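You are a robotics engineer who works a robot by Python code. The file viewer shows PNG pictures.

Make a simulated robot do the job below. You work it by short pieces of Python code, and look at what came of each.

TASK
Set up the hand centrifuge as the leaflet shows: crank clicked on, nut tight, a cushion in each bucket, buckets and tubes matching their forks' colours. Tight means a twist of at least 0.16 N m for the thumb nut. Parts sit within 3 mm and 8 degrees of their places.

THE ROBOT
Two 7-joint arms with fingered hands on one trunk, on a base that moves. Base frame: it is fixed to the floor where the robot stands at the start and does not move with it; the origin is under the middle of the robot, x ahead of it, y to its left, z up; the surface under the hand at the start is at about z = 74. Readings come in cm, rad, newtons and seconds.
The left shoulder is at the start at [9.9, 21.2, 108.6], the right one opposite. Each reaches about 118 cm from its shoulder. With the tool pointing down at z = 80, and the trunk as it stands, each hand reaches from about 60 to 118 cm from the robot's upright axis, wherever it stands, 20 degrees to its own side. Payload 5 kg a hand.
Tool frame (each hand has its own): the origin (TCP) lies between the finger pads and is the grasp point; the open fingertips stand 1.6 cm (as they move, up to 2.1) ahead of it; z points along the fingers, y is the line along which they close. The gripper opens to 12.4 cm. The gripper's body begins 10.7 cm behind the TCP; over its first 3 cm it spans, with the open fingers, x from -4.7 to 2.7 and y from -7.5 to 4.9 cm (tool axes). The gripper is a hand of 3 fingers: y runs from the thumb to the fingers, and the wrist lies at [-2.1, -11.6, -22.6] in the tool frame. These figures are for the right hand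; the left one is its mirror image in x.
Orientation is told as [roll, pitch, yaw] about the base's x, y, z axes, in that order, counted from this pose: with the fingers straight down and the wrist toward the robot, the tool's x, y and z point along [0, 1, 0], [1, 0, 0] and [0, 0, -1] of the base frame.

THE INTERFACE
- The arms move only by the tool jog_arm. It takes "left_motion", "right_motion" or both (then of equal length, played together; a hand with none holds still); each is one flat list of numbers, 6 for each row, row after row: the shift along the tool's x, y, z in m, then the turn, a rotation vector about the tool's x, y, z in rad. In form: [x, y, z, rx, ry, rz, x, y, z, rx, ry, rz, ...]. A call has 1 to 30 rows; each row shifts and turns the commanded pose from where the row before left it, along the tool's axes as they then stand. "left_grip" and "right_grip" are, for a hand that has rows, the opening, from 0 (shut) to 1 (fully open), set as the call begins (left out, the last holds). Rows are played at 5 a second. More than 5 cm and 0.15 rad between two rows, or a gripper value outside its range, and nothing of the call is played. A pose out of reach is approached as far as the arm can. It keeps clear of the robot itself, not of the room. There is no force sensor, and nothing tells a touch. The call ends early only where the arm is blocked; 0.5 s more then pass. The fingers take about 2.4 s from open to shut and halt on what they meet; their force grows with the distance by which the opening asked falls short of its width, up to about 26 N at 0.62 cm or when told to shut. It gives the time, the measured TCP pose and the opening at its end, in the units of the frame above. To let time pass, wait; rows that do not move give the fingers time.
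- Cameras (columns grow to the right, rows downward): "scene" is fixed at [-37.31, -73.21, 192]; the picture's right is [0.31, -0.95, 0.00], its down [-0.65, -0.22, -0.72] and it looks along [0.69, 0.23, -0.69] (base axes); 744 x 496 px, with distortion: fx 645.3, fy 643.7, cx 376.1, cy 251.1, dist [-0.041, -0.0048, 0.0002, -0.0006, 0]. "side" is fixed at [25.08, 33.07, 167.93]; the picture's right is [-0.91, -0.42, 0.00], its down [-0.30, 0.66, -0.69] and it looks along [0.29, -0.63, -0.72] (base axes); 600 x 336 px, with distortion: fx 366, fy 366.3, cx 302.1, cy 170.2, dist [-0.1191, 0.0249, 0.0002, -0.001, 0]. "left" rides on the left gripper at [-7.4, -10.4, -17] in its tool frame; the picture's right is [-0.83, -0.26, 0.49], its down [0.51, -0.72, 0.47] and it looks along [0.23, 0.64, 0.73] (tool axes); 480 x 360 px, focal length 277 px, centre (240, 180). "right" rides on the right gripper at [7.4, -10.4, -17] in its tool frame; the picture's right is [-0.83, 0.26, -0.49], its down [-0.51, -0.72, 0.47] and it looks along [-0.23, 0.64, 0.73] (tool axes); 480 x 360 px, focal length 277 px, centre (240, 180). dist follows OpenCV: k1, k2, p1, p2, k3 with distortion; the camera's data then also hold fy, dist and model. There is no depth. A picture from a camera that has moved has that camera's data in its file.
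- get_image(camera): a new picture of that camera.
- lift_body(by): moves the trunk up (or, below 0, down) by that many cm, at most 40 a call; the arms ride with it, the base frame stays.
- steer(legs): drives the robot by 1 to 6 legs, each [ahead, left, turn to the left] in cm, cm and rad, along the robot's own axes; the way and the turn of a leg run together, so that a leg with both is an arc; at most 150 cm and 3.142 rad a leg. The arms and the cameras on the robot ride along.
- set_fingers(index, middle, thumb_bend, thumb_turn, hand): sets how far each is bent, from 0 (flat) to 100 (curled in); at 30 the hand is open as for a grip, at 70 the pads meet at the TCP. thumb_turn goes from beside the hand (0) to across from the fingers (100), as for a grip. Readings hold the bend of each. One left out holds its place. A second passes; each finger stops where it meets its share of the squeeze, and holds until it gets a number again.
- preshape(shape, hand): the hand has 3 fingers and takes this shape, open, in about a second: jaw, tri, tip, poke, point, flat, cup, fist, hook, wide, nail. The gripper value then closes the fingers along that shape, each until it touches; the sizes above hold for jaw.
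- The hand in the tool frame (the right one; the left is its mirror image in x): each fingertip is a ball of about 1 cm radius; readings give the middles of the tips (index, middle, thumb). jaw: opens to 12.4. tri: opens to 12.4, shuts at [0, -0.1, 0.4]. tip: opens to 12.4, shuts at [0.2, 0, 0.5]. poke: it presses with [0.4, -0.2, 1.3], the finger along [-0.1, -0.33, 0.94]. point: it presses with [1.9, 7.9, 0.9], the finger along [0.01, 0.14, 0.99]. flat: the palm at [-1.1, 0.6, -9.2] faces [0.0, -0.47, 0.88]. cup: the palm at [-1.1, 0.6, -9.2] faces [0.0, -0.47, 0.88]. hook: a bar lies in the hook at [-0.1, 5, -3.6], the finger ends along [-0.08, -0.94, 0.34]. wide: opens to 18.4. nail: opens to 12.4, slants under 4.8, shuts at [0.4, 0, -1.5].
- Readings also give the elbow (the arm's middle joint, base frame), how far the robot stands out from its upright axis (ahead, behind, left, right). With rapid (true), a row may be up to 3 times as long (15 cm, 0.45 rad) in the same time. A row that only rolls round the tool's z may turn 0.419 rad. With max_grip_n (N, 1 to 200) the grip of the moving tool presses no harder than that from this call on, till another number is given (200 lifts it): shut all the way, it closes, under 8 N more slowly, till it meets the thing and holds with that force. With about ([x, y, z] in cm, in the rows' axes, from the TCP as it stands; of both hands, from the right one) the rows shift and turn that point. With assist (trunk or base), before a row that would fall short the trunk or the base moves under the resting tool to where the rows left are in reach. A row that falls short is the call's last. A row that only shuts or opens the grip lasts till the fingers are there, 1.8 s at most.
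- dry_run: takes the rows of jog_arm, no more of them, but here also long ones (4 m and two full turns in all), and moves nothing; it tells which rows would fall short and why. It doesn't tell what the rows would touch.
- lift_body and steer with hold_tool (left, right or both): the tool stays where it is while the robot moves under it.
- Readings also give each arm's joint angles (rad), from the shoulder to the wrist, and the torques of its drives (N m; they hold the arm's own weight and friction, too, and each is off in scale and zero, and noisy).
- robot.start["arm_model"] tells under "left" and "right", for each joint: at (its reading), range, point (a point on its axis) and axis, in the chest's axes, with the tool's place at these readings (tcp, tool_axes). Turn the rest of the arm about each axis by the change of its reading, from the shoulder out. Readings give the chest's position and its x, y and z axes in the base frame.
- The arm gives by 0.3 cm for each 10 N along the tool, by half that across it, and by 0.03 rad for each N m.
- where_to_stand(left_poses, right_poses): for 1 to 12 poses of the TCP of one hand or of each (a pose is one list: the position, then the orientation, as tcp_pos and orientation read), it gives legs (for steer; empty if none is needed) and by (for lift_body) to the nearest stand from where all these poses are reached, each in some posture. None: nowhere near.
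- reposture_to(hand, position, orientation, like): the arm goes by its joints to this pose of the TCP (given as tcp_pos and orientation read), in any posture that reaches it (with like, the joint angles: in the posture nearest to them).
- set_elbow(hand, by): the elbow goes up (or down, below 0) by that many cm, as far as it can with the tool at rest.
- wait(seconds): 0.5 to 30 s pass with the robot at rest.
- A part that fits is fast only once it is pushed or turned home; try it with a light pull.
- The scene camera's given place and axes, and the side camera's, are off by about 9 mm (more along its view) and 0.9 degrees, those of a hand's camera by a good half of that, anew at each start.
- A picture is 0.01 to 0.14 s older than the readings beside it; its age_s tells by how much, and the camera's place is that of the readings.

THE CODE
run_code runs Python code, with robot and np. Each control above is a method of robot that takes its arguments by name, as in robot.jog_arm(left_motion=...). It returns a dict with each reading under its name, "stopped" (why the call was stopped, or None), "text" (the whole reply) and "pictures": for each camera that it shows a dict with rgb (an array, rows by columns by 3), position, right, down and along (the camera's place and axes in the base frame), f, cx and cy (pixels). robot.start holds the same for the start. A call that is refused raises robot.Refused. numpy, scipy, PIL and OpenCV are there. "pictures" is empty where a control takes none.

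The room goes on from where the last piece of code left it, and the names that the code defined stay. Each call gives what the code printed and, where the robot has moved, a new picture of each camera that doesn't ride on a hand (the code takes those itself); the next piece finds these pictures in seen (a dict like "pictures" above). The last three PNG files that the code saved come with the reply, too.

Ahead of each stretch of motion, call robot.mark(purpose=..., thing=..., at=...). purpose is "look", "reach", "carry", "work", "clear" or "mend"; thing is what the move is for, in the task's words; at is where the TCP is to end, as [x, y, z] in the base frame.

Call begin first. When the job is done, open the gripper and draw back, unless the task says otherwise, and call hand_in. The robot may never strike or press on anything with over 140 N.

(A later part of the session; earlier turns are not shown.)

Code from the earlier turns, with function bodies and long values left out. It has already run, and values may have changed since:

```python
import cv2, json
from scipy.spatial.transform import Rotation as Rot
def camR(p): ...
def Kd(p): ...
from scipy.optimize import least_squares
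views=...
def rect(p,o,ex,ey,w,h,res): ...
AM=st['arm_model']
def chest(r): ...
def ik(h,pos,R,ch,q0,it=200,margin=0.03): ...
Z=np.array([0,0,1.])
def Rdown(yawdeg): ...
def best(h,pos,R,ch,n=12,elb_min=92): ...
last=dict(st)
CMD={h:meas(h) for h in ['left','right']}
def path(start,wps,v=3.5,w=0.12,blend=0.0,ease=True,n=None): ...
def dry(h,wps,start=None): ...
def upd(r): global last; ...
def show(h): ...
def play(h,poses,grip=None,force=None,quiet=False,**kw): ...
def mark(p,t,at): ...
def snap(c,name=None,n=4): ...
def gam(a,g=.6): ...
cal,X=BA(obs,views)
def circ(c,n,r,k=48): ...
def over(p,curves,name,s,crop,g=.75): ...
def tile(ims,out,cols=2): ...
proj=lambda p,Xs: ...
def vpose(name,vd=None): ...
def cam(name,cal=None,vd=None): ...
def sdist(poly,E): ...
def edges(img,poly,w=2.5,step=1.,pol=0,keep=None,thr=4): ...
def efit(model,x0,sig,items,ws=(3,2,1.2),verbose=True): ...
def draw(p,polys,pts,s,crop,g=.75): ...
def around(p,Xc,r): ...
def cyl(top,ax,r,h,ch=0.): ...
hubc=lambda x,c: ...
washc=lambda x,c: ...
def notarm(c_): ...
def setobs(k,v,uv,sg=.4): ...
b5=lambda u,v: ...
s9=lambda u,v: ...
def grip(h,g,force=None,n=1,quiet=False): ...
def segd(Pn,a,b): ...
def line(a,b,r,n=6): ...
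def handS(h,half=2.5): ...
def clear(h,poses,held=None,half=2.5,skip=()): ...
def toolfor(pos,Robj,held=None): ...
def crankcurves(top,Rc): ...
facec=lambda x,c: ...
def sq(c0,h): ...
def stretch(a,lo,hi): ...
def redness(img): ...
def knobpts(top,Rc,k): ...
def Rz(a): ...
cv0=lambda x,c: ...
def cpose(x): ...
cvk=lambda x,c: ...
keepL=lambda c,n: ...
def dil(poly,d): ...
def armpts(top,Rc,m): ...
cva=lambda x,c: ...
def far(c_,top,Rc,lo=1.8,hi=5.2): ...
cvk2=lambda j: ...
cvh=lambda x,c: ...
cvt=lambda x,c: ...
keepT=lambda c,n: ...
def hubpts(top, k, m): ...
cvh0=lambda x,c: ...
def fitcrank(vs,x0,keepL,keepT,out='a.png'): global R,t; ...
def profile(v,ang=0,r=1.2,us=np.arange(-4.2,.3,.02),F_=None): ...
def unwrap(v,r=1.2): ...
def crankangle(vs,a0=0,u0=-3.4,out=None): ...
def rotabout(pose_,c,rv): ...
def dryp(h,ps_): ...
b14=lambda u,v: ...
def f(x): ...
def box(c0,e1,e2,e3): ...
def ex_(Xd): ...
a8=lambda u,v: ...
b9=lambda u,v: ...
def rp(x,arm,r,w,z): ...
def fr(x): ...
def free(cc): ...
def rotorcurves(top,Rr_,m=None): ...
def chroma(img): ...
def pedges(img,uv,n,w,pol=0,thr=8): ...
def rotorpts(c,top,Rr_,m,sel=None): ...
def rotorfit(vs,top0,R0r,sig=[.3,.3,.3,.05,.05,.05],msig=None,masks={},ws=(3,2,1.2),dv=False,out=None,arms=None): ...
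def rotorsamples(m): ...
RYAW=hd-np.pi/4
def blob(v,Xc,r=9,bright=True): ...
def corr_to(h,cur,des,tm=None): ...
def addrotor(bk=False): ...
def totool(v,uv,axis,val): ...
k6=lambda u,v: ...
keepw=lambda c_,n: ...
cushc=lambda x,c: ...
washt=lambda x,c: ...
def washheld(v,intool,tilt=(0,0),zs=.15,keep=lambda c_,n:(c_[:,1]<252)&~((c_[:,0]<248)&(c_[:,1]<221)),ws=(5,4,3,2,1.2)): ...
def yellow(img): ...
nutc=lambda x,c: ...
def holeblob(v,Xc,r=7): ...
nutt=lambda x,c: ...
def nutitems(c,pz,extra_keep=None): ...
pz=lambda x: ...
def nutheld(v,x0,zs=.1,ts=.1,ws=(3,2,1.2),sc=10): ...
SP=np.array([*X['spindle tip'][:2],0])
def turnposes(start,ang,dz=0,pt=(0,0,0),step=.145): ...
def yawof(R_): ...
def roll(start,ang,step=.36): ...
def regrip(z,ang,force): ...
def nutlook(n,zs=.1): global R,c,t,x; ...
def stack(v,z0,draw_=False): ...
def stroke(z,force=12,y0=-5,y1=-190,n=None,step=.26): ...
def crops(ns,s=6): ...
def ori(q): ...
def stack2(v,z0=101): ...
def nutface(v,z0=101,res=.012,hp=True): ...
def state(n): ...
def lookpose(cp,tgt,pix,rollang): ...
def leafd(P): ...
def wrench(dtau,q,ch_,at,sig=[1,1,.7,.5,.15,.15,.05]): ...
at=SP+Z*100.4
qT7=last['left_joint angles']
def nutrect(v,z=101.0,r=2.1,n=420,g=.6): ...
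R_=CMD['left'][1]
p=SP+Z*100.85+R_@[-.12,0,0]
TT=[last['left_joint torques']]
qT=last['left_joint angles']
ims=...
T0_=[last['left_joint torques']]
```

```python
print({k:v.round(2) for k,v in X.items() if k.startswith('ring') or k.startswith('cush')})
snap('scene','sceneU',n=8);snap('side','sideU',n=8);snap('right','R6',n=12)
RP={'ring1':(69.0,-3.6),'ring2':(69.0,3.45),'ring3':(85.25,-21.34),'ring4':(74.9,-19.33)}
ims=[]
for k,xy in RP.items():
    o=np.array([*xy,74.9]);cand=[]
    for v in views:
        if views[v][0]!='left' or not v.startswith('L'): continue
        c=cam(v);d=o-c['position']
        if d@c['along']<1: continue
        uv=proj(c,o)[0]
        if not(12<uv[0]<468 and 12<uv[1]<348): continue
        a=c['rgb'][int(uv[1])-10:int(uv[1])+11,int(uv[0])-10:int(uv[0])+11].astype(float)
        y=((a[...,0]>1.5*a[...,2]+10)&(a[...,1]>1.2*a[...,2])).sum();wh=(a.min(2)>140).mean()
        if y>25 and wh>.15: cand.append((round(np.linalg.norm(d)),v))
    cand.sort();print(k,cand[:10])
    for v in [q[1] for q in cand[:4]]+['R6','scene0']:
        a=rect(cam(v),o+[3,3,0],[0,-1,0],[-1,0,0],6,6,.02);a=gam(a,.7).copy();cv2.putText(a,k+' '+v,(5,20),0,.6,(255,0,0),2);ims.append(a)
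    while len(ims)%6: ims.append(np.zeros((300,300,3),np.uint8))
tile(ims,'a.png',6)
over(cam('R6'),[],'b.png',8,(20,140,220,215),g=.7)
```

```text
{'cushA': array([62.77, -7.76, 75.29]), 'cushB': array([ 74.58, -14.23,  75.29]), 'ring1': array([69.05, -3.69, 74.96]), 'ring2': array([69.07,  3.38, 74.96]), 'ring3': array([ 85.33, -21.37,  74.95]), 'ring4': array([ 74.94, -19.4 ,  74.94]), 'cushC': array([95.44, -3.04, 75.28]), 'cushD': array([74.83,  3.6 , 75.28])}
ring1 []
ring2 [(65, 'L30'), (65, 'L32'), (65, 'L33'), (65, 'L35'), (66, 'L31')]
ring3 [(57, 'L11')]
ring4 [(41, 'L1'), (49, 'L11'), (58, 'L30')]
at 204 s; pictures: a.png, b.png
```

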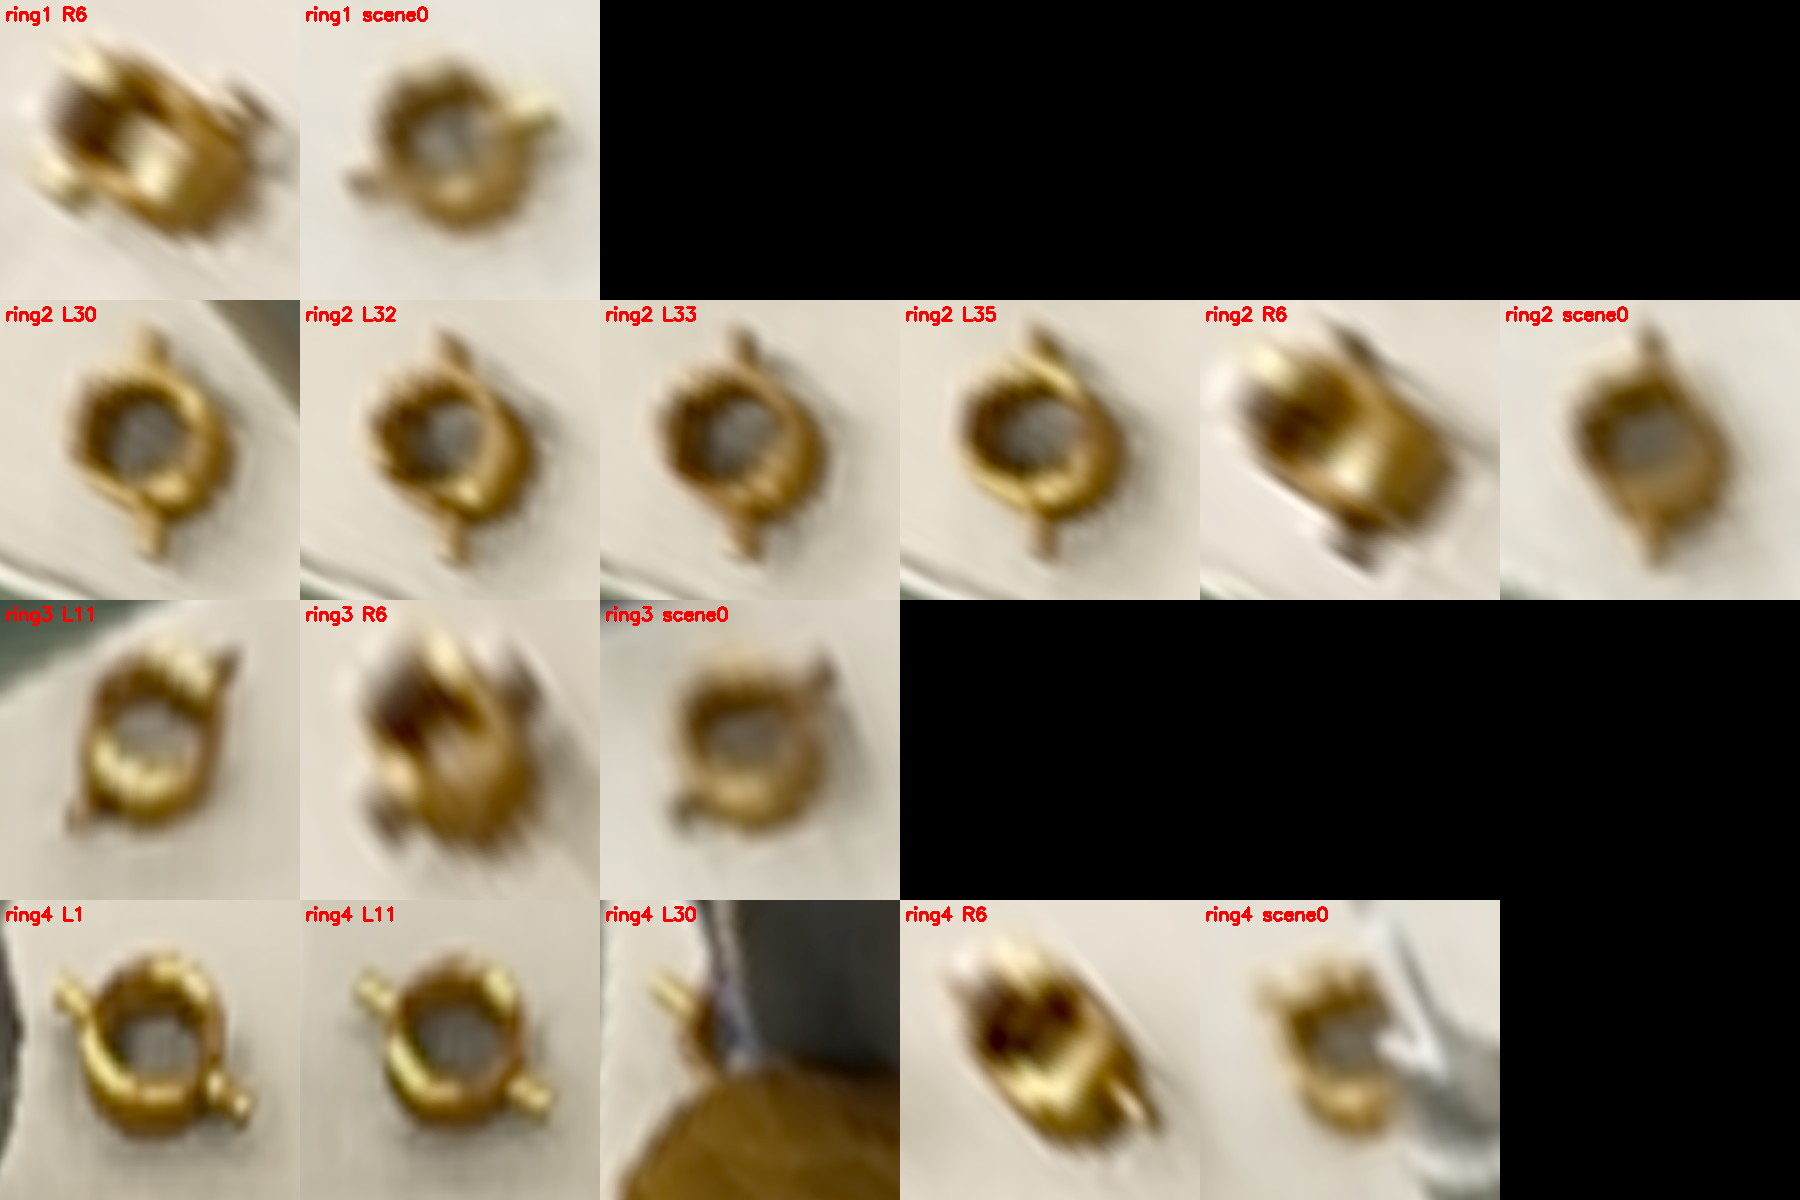

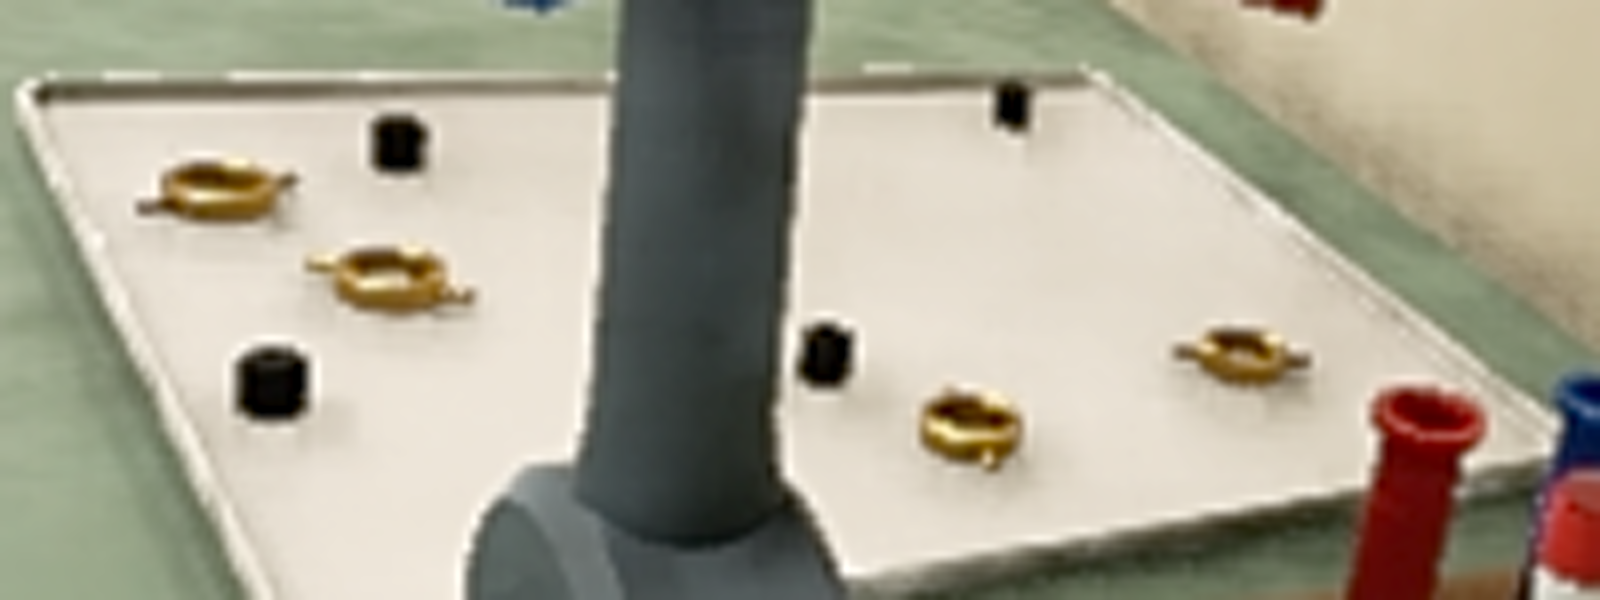

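```python
RH={'ring1':-70.3,'ring2':1.5,'ring3':-44.5,'ring4':56.}
FTOP=98.85;NR_=7.8
def forkpos(a,z=0): return SP+Rz(RYAW+a*np.pi/2)@[NR_,0,0]+Z*z
def tiltR(yaw,deg): return Rdown(yaw)@Rot.from_rotvec([-np.radians(deg),0,0]).as_matrix()  # deg>0: index side higher
print(tiltR(0,10)[:,1])
ch=chest(last);rgl=np.array(AM['left']['range']);print(rgl)
def trace(q,start,wps):
    for pp,RR in path(start,wps,v=6,w=.25):
        q,e=ik('left',pp,RR,ch,q,it=40)
    return q,e
for nm,pos,R_ in [('r1',X['ring1'],Rdown(-160.3)),('r1',X['ring1'],Rdown(19.7)),('r2',X['ring2'],Rdown(-88.5)),('r3',X['ring3'],Rdown(-134.5)),('r3',X['ring3'],Rdown(45.5)),('r4',X['ring4'],Rdown(-34)),
   ('a1',forkpos(1,98),tiltR(-158.55,10)),('a2',forkpos(2,98),tiltR(-68.55,10)),('a0',forkpos(0,98),tiltR(-68.55,-14)),('a3',forkpos(3,98),tiltR(-158.55,-14)),('a3',forkpos(3,98),tiltR(21.45,10))]:
    pos=np.array(pos)-Z*(nm[0]=='r');b=best('left',pos,R_,ch,n=12)
    mid=((CMD['left'][0]+pos)/2*[1,1,0]+Z*103,Rdown((-150+yawof(R_))/2))
    print(nm,round(yawof(R_)),None if b is None else (round(b[0],2),b[1].round(2),b[2].round(0)),dry('left',[mid,(pos,R_)])['text'].split('\n')[0][:200])
```

```text
[0.985 0.002 0.175]
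[[-1.152  2.967]
 [-0.401  2.566]
 [-2.566  2.566]
 [ 0.035  2.513]
 [-2.862  2.862]
 [-2.007  2.007]
 [-3.002  3.002]]
r1 -160 (np.float64(0.54), array([ 2.25,  0.32, -1.91,  1.39,  2.32, -1.43, -1.9 ]), array([ 56.,  33., 110.])) every row is in reach
r1 20 (np.float64(0.38), array([ 2.15,  0.42, -1.79,  2.  ,  0.83, -1.63,  1.98]), array([ 55.,  38., 106.])) every row is in reach
r2 -88 (np.float64(0.7), array([ 2.03,  0.76, -1.61,  1.81,  1.78, -0.9 , -0.63]), array([ 46.,  52., 102.])) every row is in reach
r3 -134 None left hand would fall short: row 2 (row 2: the arm is stretched; short by 1.8 cm and 0.0 rad; the last pose is in reach with the trunk moved by -5.0 cm; with assist the robot looks for a place from whi
r3 46 (np.float64(0.27), array([ 2.07, -0.13, -1.65,  1.05,  0.89, -1.72,  1.98]), array([ 56.,  11., 102.])) every row is in reach
r4 -34 None every row is in reach
a1 -158 (np.float64(0.28), array([ 2.14, -0.08, -1.25,  1.19,  2.22, -1.73, -1.34]), array([ 57.,  14., 107.])) every row is in reach
a2 -68 (np.float64(0.31), array([ 2.03,  0.26, -1.18,  2.2 ,  1.11, -1.3 ,  0.69]), array([ 56.,  30., 102.])) every row is in reach
a0 -68 (np.float64(0.27), array([ 2.48, -0.13, -1.54,  1.51,  1.66, -1.22,  0.48]), array([ 55.,  11., 121.])) every row is in reach
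a3 -158 (np.float64(0.23), array([ 2.38, -0.18, -1.43,  1.55, -1.06,  1.47,  2.13]), array([ 56.,   9., 117.])) every row is in reach
a3 22 (np.float64(0.04), array([ 2.66, -0.36, -1.58,  1.78,  1.45, -1.97,  2.43]), array([ 49.,   1., 128.])) every row is in reach
at 204 s; pictures: scene, side
```

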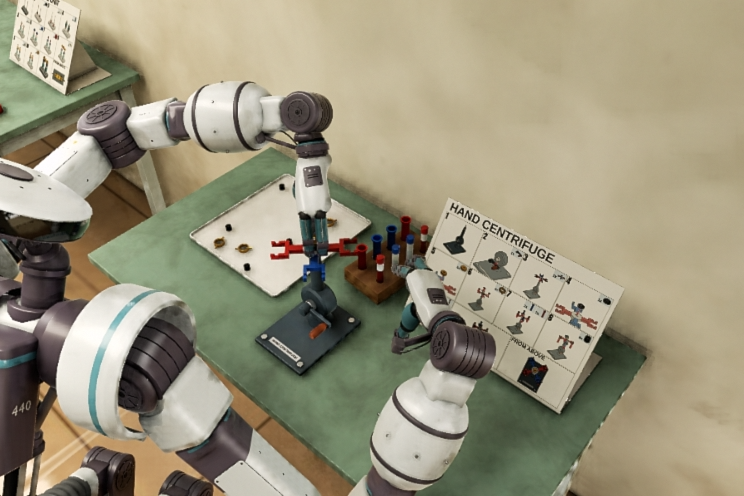

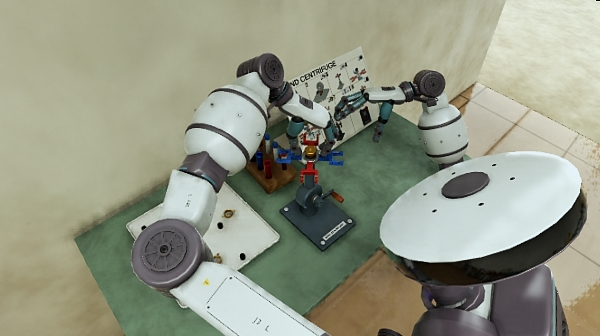

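```python
g=X['ring1'];Rg=Rdown(RH['ring1']-90)
hov=np.array([g[0],g[1],80.])+Rg@[.3,0,0]
p,R_=CMD['left']
wps=[(p+Z*3.5,R_),(np.array([61,-17,103.]),Rdown(-155)),(hov+Z*8+[-1,-2,0],Rg),(hov,Rg)]
ps=path(CMD['left'],wps,v=3.5,w=.12,blend=1.0)
print(len(ps),clear('left',ps[3:]),dryp('left',ps))
```

```text
15 [((3.6, 0), ('hand', 'bar2')), ((3.6, 0), ('hand', 'pr2-1')), ((4.1, 0), ('hand', 'arm2')), ((4.1, 11), ('hand', 'table')), ((4.7, 0), ('hand', 'bar1')), ((4.7, 0), ('hand', 'pr11'))] True
at 204 s; pictures: scene, side
```

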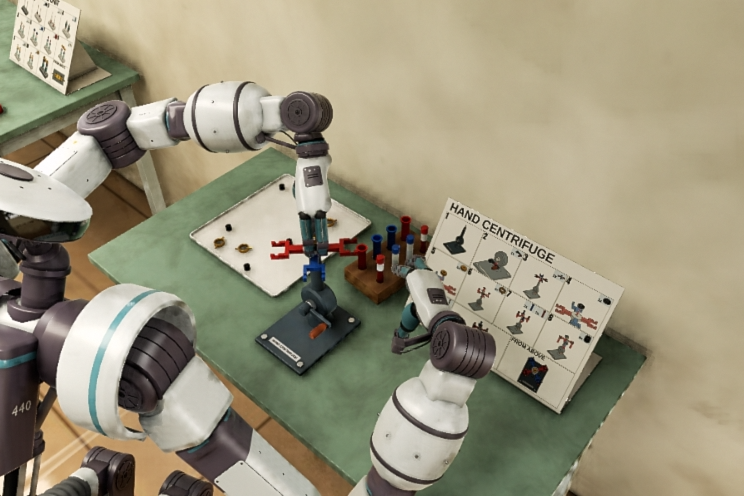

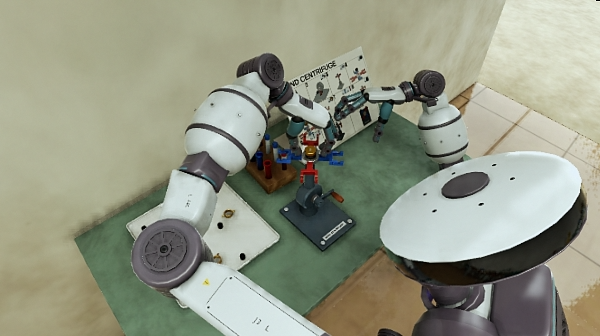

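```python
def path2(start,wps,v=3.5,w=.12,blend=1.,e0=.5,e1=.5):
    """as path, but with chosen weights of first and last row"""
    fine=path(start,wps,v,w,blend,ease=False,n=120);fine=[start]+fine
    Ps=[np.array(start[0],float)]+[np.array(p,float) for p,R in wps];Rs=[start[1]]+[R for p,R in wps]
    T=sum(max(np.linalg.norm(Ps[i+1]-Ps[i])/v,Rot.from_matrix(Rs[i].T@Rs[i+1]).magnitude()/w) for i in range(len(wps)))
    n=max(2,int(np.ceil(T+2-e0-e1)));wt=np.ones(n);wt[0]=e0;wt[-1]=e1
    return [fine[int(round(k*120))] for k in np.cumsum(wt)/wt.sum()]
def trip(lifts,wps,v=3.5,w=.12,blend=1.,e1=.5,h='left'):
    p,R_=CMD[h];ps=[(p+Z*l,R_) for l in lifts]
    return ps+path2(ps[-1],wps,v,w,blend,e0=.8,e1=e1)
ps=trip([.9,2.6],[(p+Z*4.5+[.6,1,0],R_),(np.array([61,-17,103.]),Rdown(-155)),(hov+Z*8+[-1,-2,0],Rg),(hov,Rg)])
print(len(ps),clear('left',ps[2:]))
mark('reach','ring',hov-Z*6)
play('left',ps)
r=upd(robot.preshape(shape='nail',hand='left'));show('left')
snap('left','G0',n=6);snap('right','R7',n=12)
c=cam('G0')
def ringcurves(o,Rr,ro=1.4,ri=1.03,h=.75,L=2.1,rp=.225,pz=0):
    ax=Rr[:,2];e=Rr[:,0];out=[circ(o+ax*h/2,ax,ro),circ(o+ax*h/2,ax,ri),circ(o-ax*h/2,ax,ro)]
    for s in(1,-1): out+=[circ(o+ax*pz+s*L*e,e,rp,16),np.array([o+ax*pz+s*ro*e,o+ax*pz+s*L*e])]
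    return out
over(c,[],'a.png',2,(0,0,480,360))
o=np.array([g[0],g[1],74.9]);tile([over(c,[],None,12,around(c,o,35)),over(c,ringcurves(o,Rz(np.radians(RH['ring1']))),None,12,around(c,o,35))],'b.png')
```

```text
17 [((2.2, 0), ('hand', 'stud')), ((4.1, 0), ('hand', 'column')), ((4.1, 14), ('hand', 'table')), ((4.2, 2), ('hand', 'bar2')), ((4.2, 2), ('hand', 'pr2-1')), ((4.3, 0), ('hand', 'arm3'))]
left t 208.0 pos [69.25 -4.04 80.08] err [ 0.102 -0.065  0.08 ] rot err deg [-0.216 -0.077  0.101] w 4.63 
  tips [[-1.18, 3.4, 0.54], [1.16, 3.13, 0.48], [0.05, -3.39, 0.33]] bend [55.0, 55.0, 55.0, 100.0] 
  q [2.108, 0.356, -1.569, 1.405, 2.128, -1.637, -1.74] elb [55.7, 34.4, 105.14] chest [8.19, -0.1, 110.23] 
  tau [42.89, -6.29, 23.59, -0.59, 1.37, -0.55, 0.1]
left t 208.9 pos [69.26 -4.03 80.12] err [ 0.112 -0.055  0.12 ] rot err deg [-0.177 -0.185  0.101] w 11.65 
  tips [[-0.08, 6.81, 0.34], [1.29, -0.51, -5.22], [0.03, -7.02, 0.35]] bend [31.0, 91.0, 33.0, 97.0] 
  q [2.108, 0.356, -1.567, 1.405, 2.128, -1.637, -1.738] elb [55.7, 34.4, 105.14] chest [8.19, -0.09, 110.23] 
  tau [41.9, -6.44, 24.51, -0.5, 1.48, -0.28, 0.11]
at 218 s; pictures: scene, side, a.png, b.png
```

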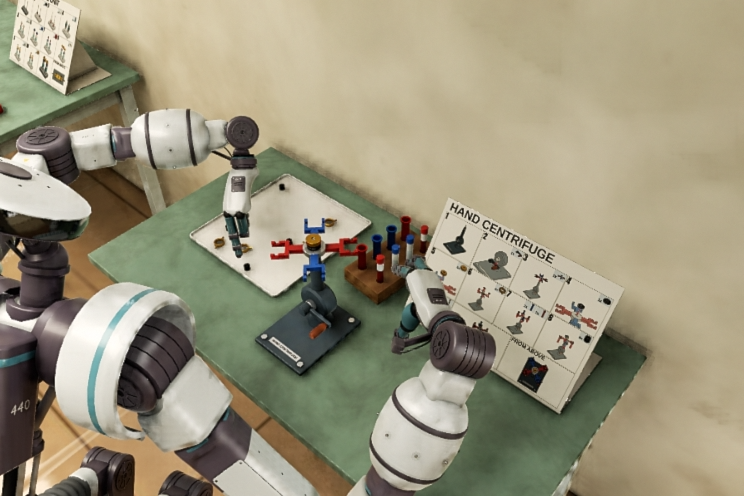

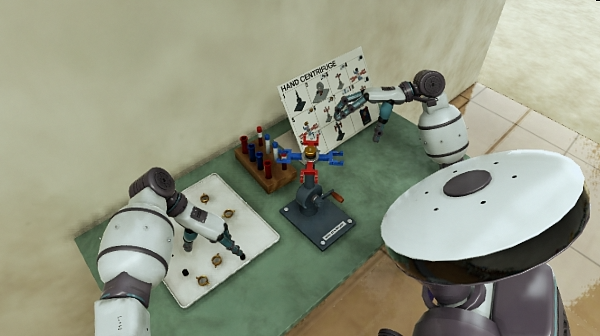

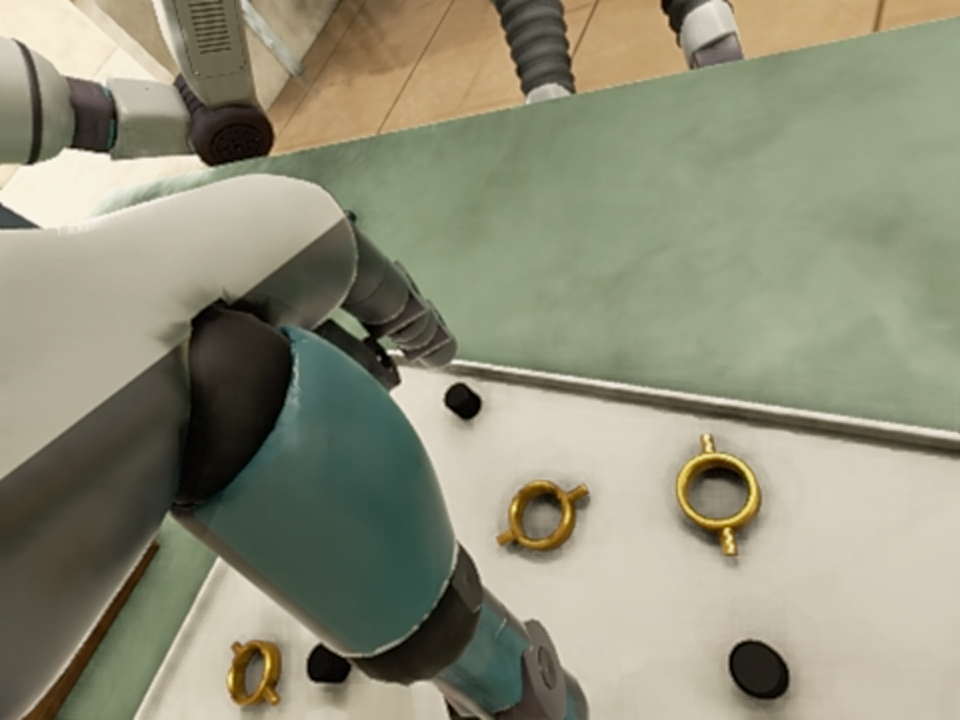

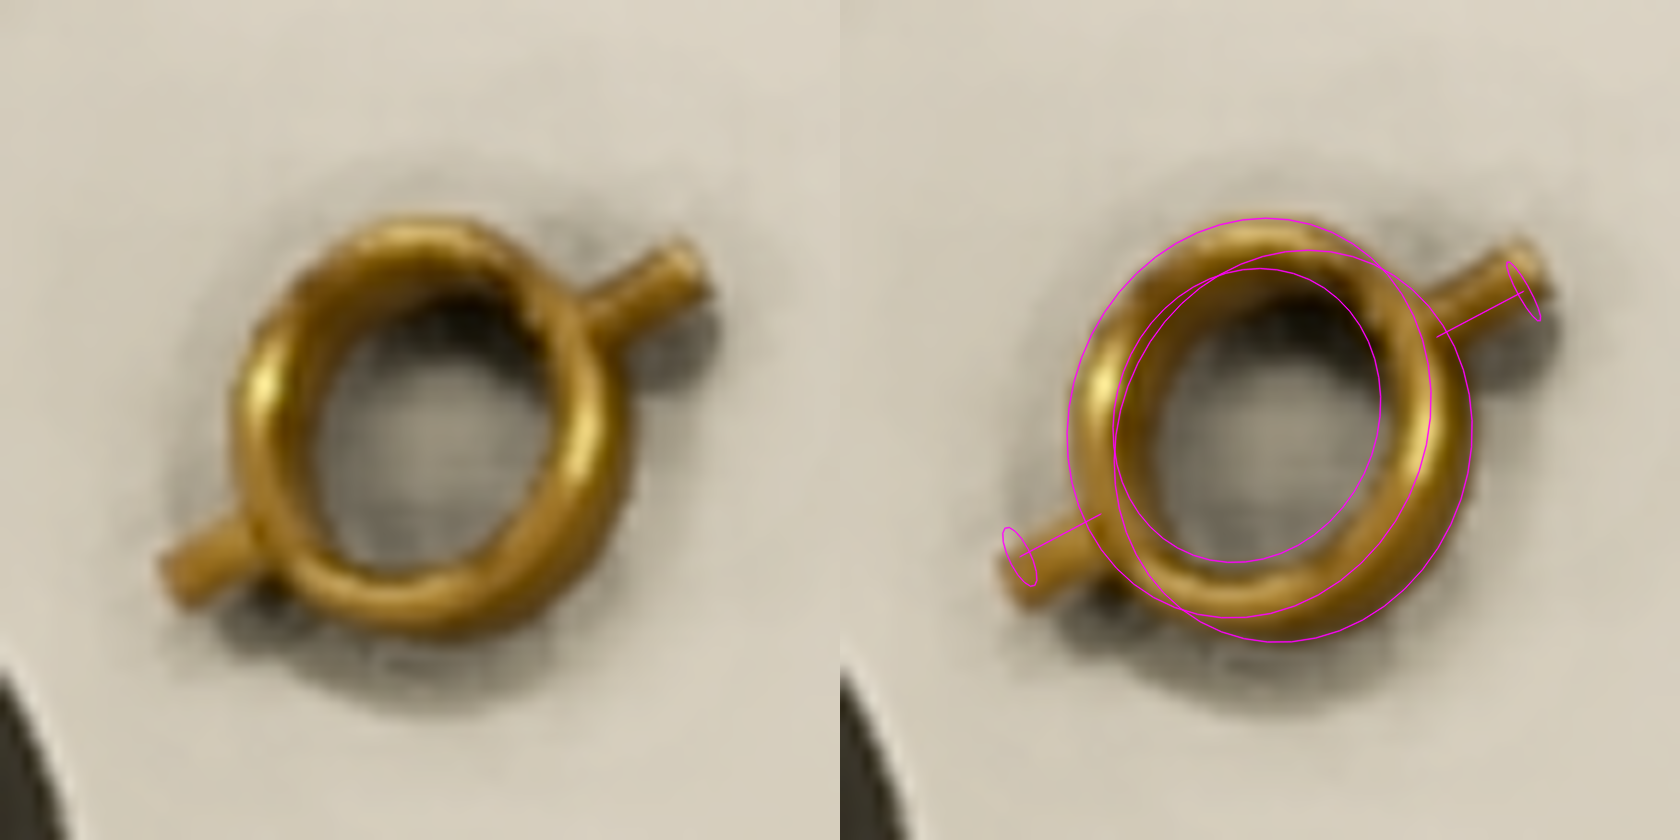

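```python
def brass(rgb):
    a=rgb.astype(float);R,G,B=a[...,0],a[...,1],a[...,2]
    s=(np.minimum(R,1.45*G)-B)/(R+B+25)
    s=s*np.clip((G/(R+1)-.35)/.15,0,1)
    return np.clip((s-.16)/.26,0,1)
RG=np.array([1.21,.17,.375,2.2,.225,0.])  # mid radius, half wall, half height, pin end, pin r, pin z
def ringsdf(P,m):
    rm,hw,hh,L,rp,pz=m;rr=np.hypot(P[...,0],P[...,1]);k=.12
    a=np.abs(rr-rm)-(hw-k);b=np.abs(P[...,2])-(hh-k)
    d1=np.hypot(np.maximum(a,0),np.maximum(b,0))+np.minimum(np.maximum(a,b),0)-k
    a=np.hypot(P[...,1],P[...,2]-pz)-rp;b=np.abs(np.abs(P[...,0])-(L+rm)/2)-(L-rm)/2
    d2=np.hypot(np.maximum(a,0),np.maximum(b,0))+np.minimum(np.maximum(a,b),0)
    return np.minimum(d1,d2)
def rays(c,uv):
    K,d=Kd(c);n=cv2.undistortPoints(np.array(uv,float).reshape(-1,1,2),K,d).reshape(-1,2)
    D=np.c_[n,np.ones(len(n))]@camR(c);return D/np.linalg.norm(D,axis=1)[:,None]
def sdfcover(c,D,o,Rr,sdf,half=1.7,ns=44,soft=.45):
    org=(c['position']-o)@Rr;Dl=D@Rr;t0=-(Dl@org)
    ts=np.linspace(-half,half,ns);P=org+(t0[:,None]+ts)[...,None]*Dl[:,None]
    d=sdf(P).min(1);px=(o-c['position'])@c['along']/Kd(c)[0][0,0]
    return 1/(1+np.exp(np.clip(d/px/soft,-30,30)))
def ringfit(vs,o0,R0,sig=(.5,.5,.5,.2,.2,.2),msig=None,wmask={},out=None,pad=2.9,dv=None,verbose=True):
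    Ds=[]
    for v in vs:
        c=cam(v) if isinstance(v,str) else v;uvb=proj(c,o0+pad*np.vstack([circ([0,0,0],o0-c['position'],1)]));lo=np.maximum(uvb.min(0),0).astype(int);hi=np.minimum(uvb.max(0),np.array(c['rgb'].shape[1::-1])-1).astype(int)
        xx,yy=np.meshgrid(np.arange(lo[0],hi[0]+1),np.arange(lo[1],hi[1]+1));uv=np.c_[xx.ravel(),yy.ravel()];D=rays(c,uv)
        ok=sdfcover(c,D,o0,R0,lambda P:ringsdf(P,RG)-.6)>.5
        w=wmask[v](uv,c) if (isinstance(v,str) and v in wmask) else np.ones(len(uv))
        ok&=w>0
        Ds.append((c,D[ok],brass(c['rgb'])[uv[ok,1],uv[ok,0]],w[ok],uv[ok],(*lo,*hi)))
    sg=np.r_[sig,msig if msig is not None else []];nm=len(sg)-6
    pz=lambda x:(o0+x[:3],Rot.from_rotvec(R0@x[3:6]).as_matrix()@R0);mm=lambda x:RG+x[6:] if nm else RG
    x=np.zeros(len(sg))
    for soft in(1.3,.5):
        f=lambda x:np.concatenate([(sdfcover(c,D,*pz(x),lambda P:ringsdf(P,mm(x)),soft=soft)-y)*w/.35 for c,D,y,w,_,_ in Ds]+[x/sg])
        s=least_squares(lambda y:f(y-1),x+1,loss='soft_l1',x_scale=np.minimum(sg,.05),diff_step=2e-3,max_nfev=12);x=s.x-1
    o,Rr=pz(x);sd=np.sqrt(np.diag(np.linalg.pinv(s.jac.T@s.jac)))
    if verbose: print('ring',o,'head %.1f pin slope %.1f tilt %.1f'%(np.degrees(np.arctan2(Rr[1,0],Rr[0,0])),np.degrees(np.arcsin(Rr[2,0])),np.degrees(np.arcsin(Rr[2,1]))),'sd',sd[:3],np.degrees(sd[3:6]),mm(x) if nm else '')
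    ims=[]
    for c,D,y,w,uv,crop in Ds:
        s_=max(2,int(600/(crop[2]-crop[0])));gx,gy=np.meshgrid(np.arange(crop[0],crop[2],1/3),np.arange(crop[1],crop[3],1/3))
        cov=sdfcover(c,rays(c,np.c_[gx.ravel(),gy.ravel()]),o,Rr,lambda P:ringsdf(P,mm(x))).reshape(gx.shape)
        cs,_=cv2.findContours((cov>.5).astype(np.uint8),cv2.RETR_LIST,cv2.CHAIN_APPROX_NONE)
        ims.append(draw(c,[np.vstack([q[:,0],q[:1,0]])/3+crop[:2] for q in cs],[],s_,crop,g=.65))
    if out: tile(ims,out,min(3,len(ims)))
    return o,Rr,mm(x),ims
RR={}
ims=[]
for k in ['ring1','ring2']:
    o,Rr,m,im=ringfit(['G0'],X[k]*[1,1,0]+Z*74.89,Rz(np.radians(RH[k])),(.5,.5,.001,.001,.001,.2),[.1,.1,.1,.2,.1,.1]);RR[k]=(o,Rr,m);ims+=im
o,Rr,m,im=ringfit(['G0'],X['ring4']*[1,1,0]+Z*74.89,Rz(np.radians(RH['ring4'])),(.5,.5,.001,.001,.001,.2));ims+=im
tile(ims,'a.png',3)
```

```text
ring [69.078 -3.689 74.89 ] head -66.5 pin slope -0.0 tilt 0.0 sd [0.007 0.007 0.001] [0.057 0.057 0.355] [ 1.228  0.222  0.365  2.196  0.242 -0.037]
ring [69.06   3.427 74.89 ] head 0.2 pin slope -0.0 tilt -0.0 sd [0.005 0.005 0.001] [0.057 0.057 0.288] [ 1.236  0.188  0.426  2.16   0.261 -0.125]
ring [ 74.943 -19.337  74.89 ] head 57.4 pin slope 0.0 tilt 0.0 sd [0.009 0.013 0.001] [0.058 0.058 0.477]
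at 218 s; pictures: a.png
```

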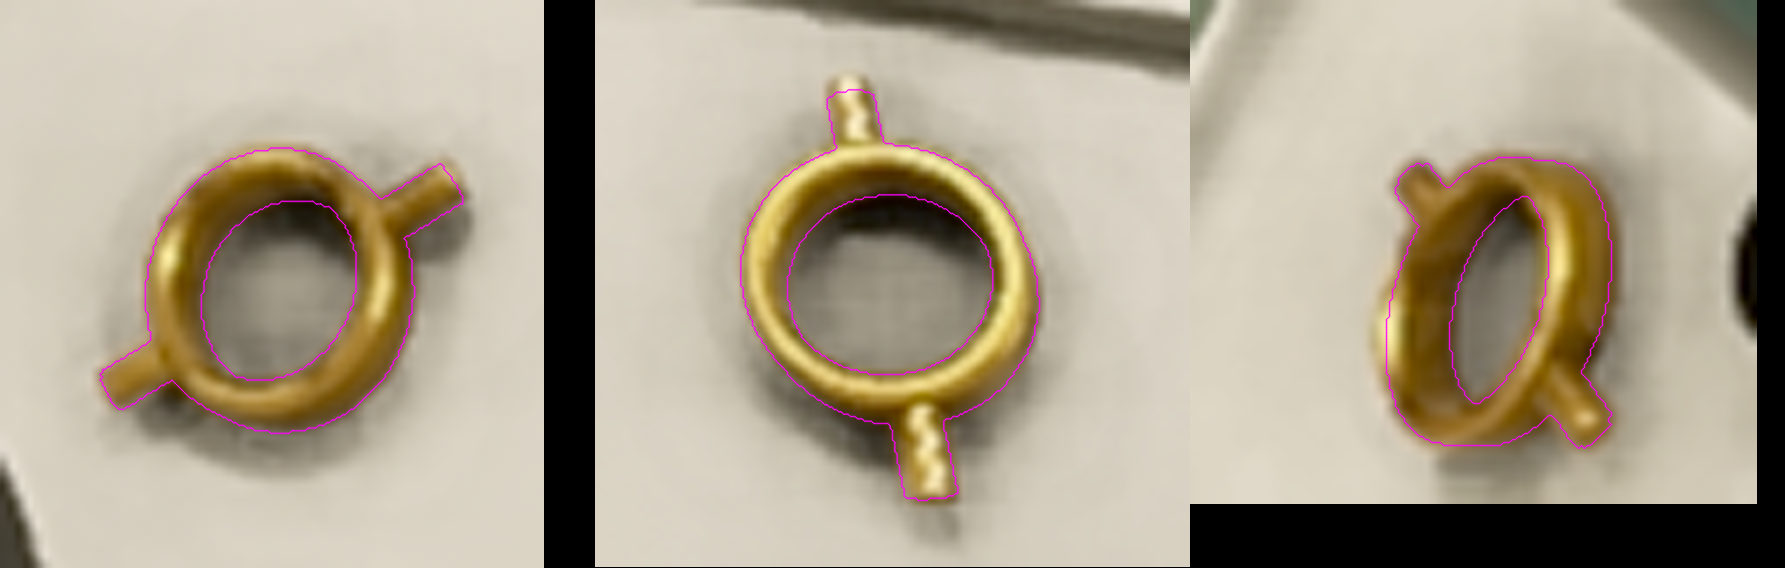

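```python
RG=np.array([1.23,.195,.39,2.2,.24,0.])
g=RR['ring1'][0];Rg=Rdown(-156.5)
p=np.array([g[0],g[1],76.7])+Rg@[.3,0,0]
ps=path(CMD['left'],[(p,Rg)],n=9)
play('left',ps,grip=3.9/12.4,force=200)
snap('left','G1',n=6)
o,Rr,m,im=ringfit(['G1'],g,RR['ring1'][1],(.3,.3,.001,.001,.001,.1))
t,R=vpose('G1');print('ring in tool',R.T@(o-t),'pose err',t-p)
tile([over(cam('G1'),[],None,2,(0,0,480,360))]+im,'a.png')
```

```text
left t 222.8 pos [69.22 -3.94 76.81] err [0.021 0.024 0.11 ] rot err deg [-0.18  -0.016 -0.089] w 3.91 
  tips [[-0.39, 2.89, -1.54], [1.2, -0.42, -5.71], [-0.29, -3.02, -1.59]] bend [69.0, 93.0, 50.0, 100.0] 
  q [2.08, 0.365, -1.585, 1.403, 2.108, -1.58, -1.714] elb [55.5, 34.9, 103.16] chest [8.26, -0.01, 109.87] 
  tau [42.56, -5.81, 24.44, 1.14, 1.57, -0.21, 0.1]
ring [69.022 -3.745 74.89 ] head -67.7 pin slope 0.0 tilt -0.0 sd [0.006 0.007 0.001] [0.058 0.057 0.341] 
ring in tool [-0.27   0.12   1.928] pose err [0.039 0.025 0.119]
at 223 s; pictures: scene, side, a.png
```

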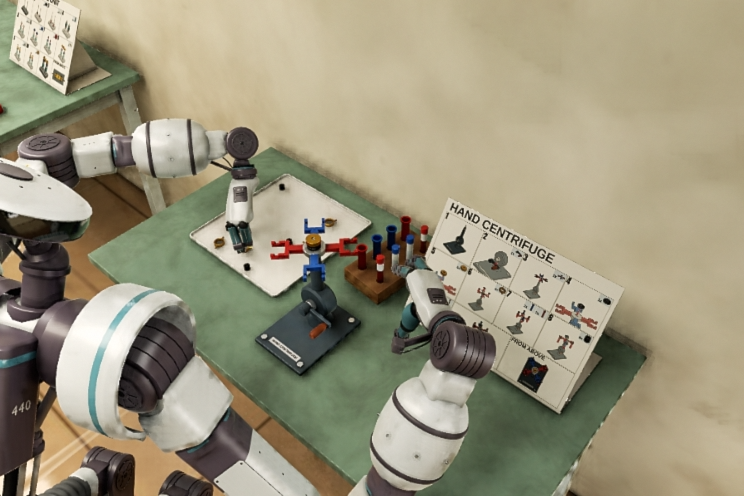

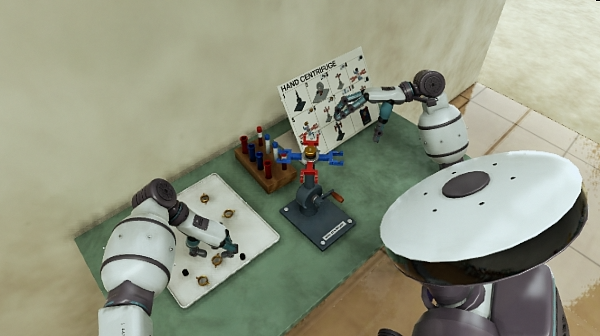

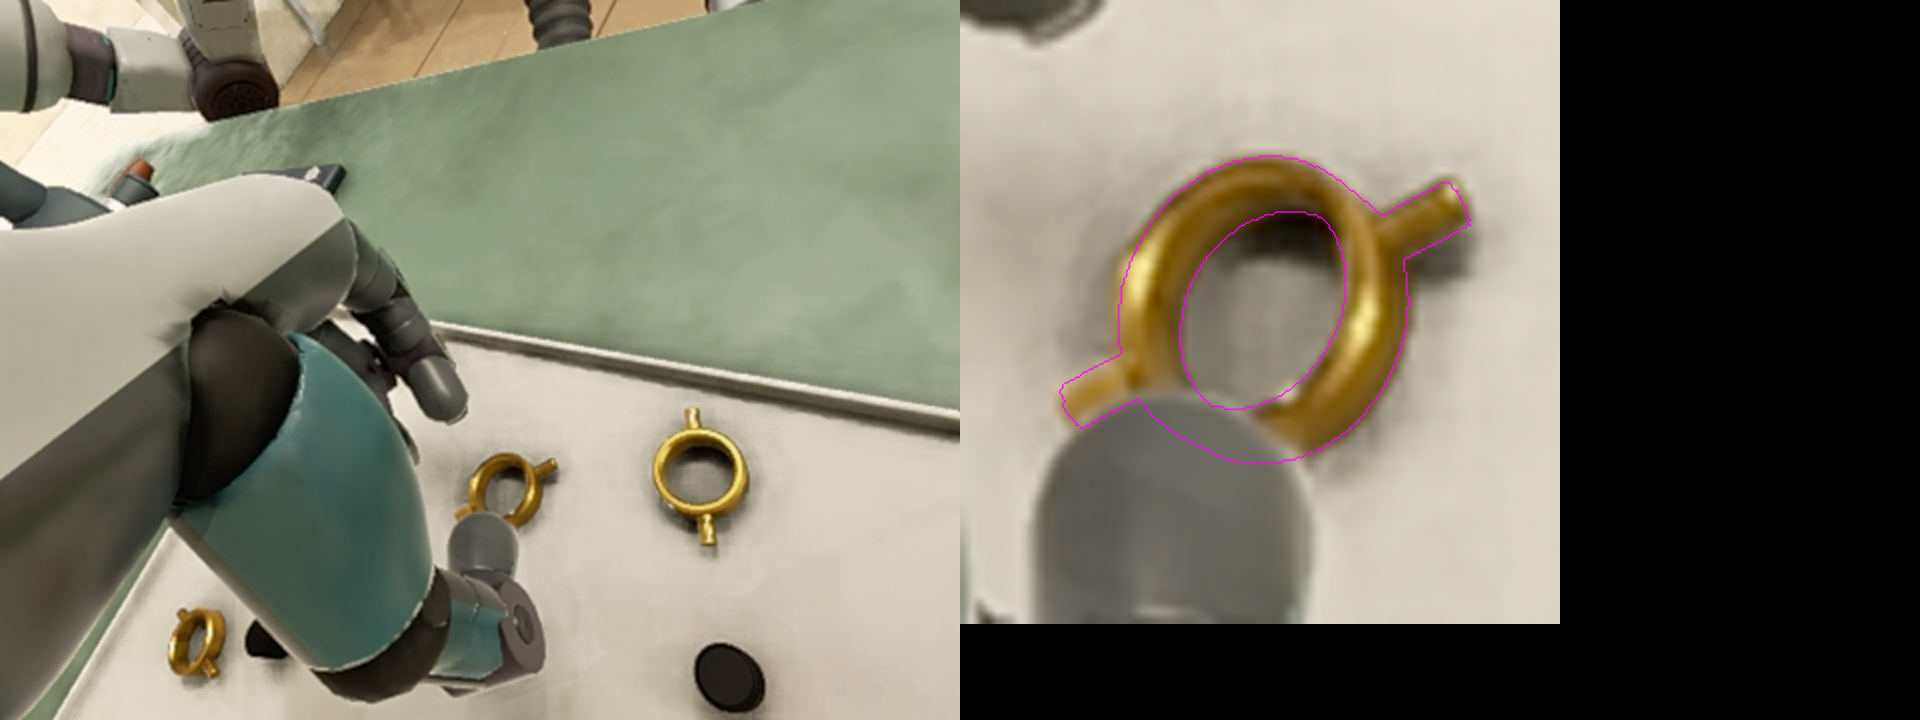

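```python
Rg=Rdown(-157.1);p=CMD['left'][0]+R@[.06,.16,0];p[2]=73.9
play('left',path(CMD['left'],[(p,Rg)],v=1.0))
snap('left','G2',n=6)
o2,Rr2,m,im=ringfit(['G2'],o,Rr,(.3,.3,.001,.001,.001,.1))
t,R=vpose('G2');print('ring in tool',R.T@(o2-t),'pose err',t-p)
snap('right','R8',n=8)
tile([over(cam('G2'),[],None,2,(0,0,480,360))]+im+[over(cam('R8'),[],None,10,around(cam('R8'),o2+Z*1.5,35))],'a.png')
```

```text
left t 224.0 pos [69.25 -4.11 74.08] err [ 0.174 -0.027  0.18 ] rot err deg [-0.15   0.061 -0.005] w 3.98 
  tips [[-0.4, 2.98, -1.46], [1.31, -0.35, -5.71], [-0.29, -3.02, -1.59]] bend [68.0, 93.0, 50.0, 100.0] 
  q [2.054, 0.356, -1.607, 1.389, 2.093, -1.559, -1.742] elb [55.39, 34.49, 101.68] chest [8.27, -0.01, 109.86] 
  tau [43.69, -5.52, 23.39, -0.9, 1.39, -0.27, 0.23]
ring [69.076 -3.75  74.89 ] head -66.8 pin slope 0.0 tilt -0.0 sd [0.005 0.007 0.001] [0.076 0.057 0.294] 
ring in tool [-0.351 -0.057 -0.775] pose err [ 0.084 -0.015  0.216]
at 224 s; pictures: scene, side, a.png
```

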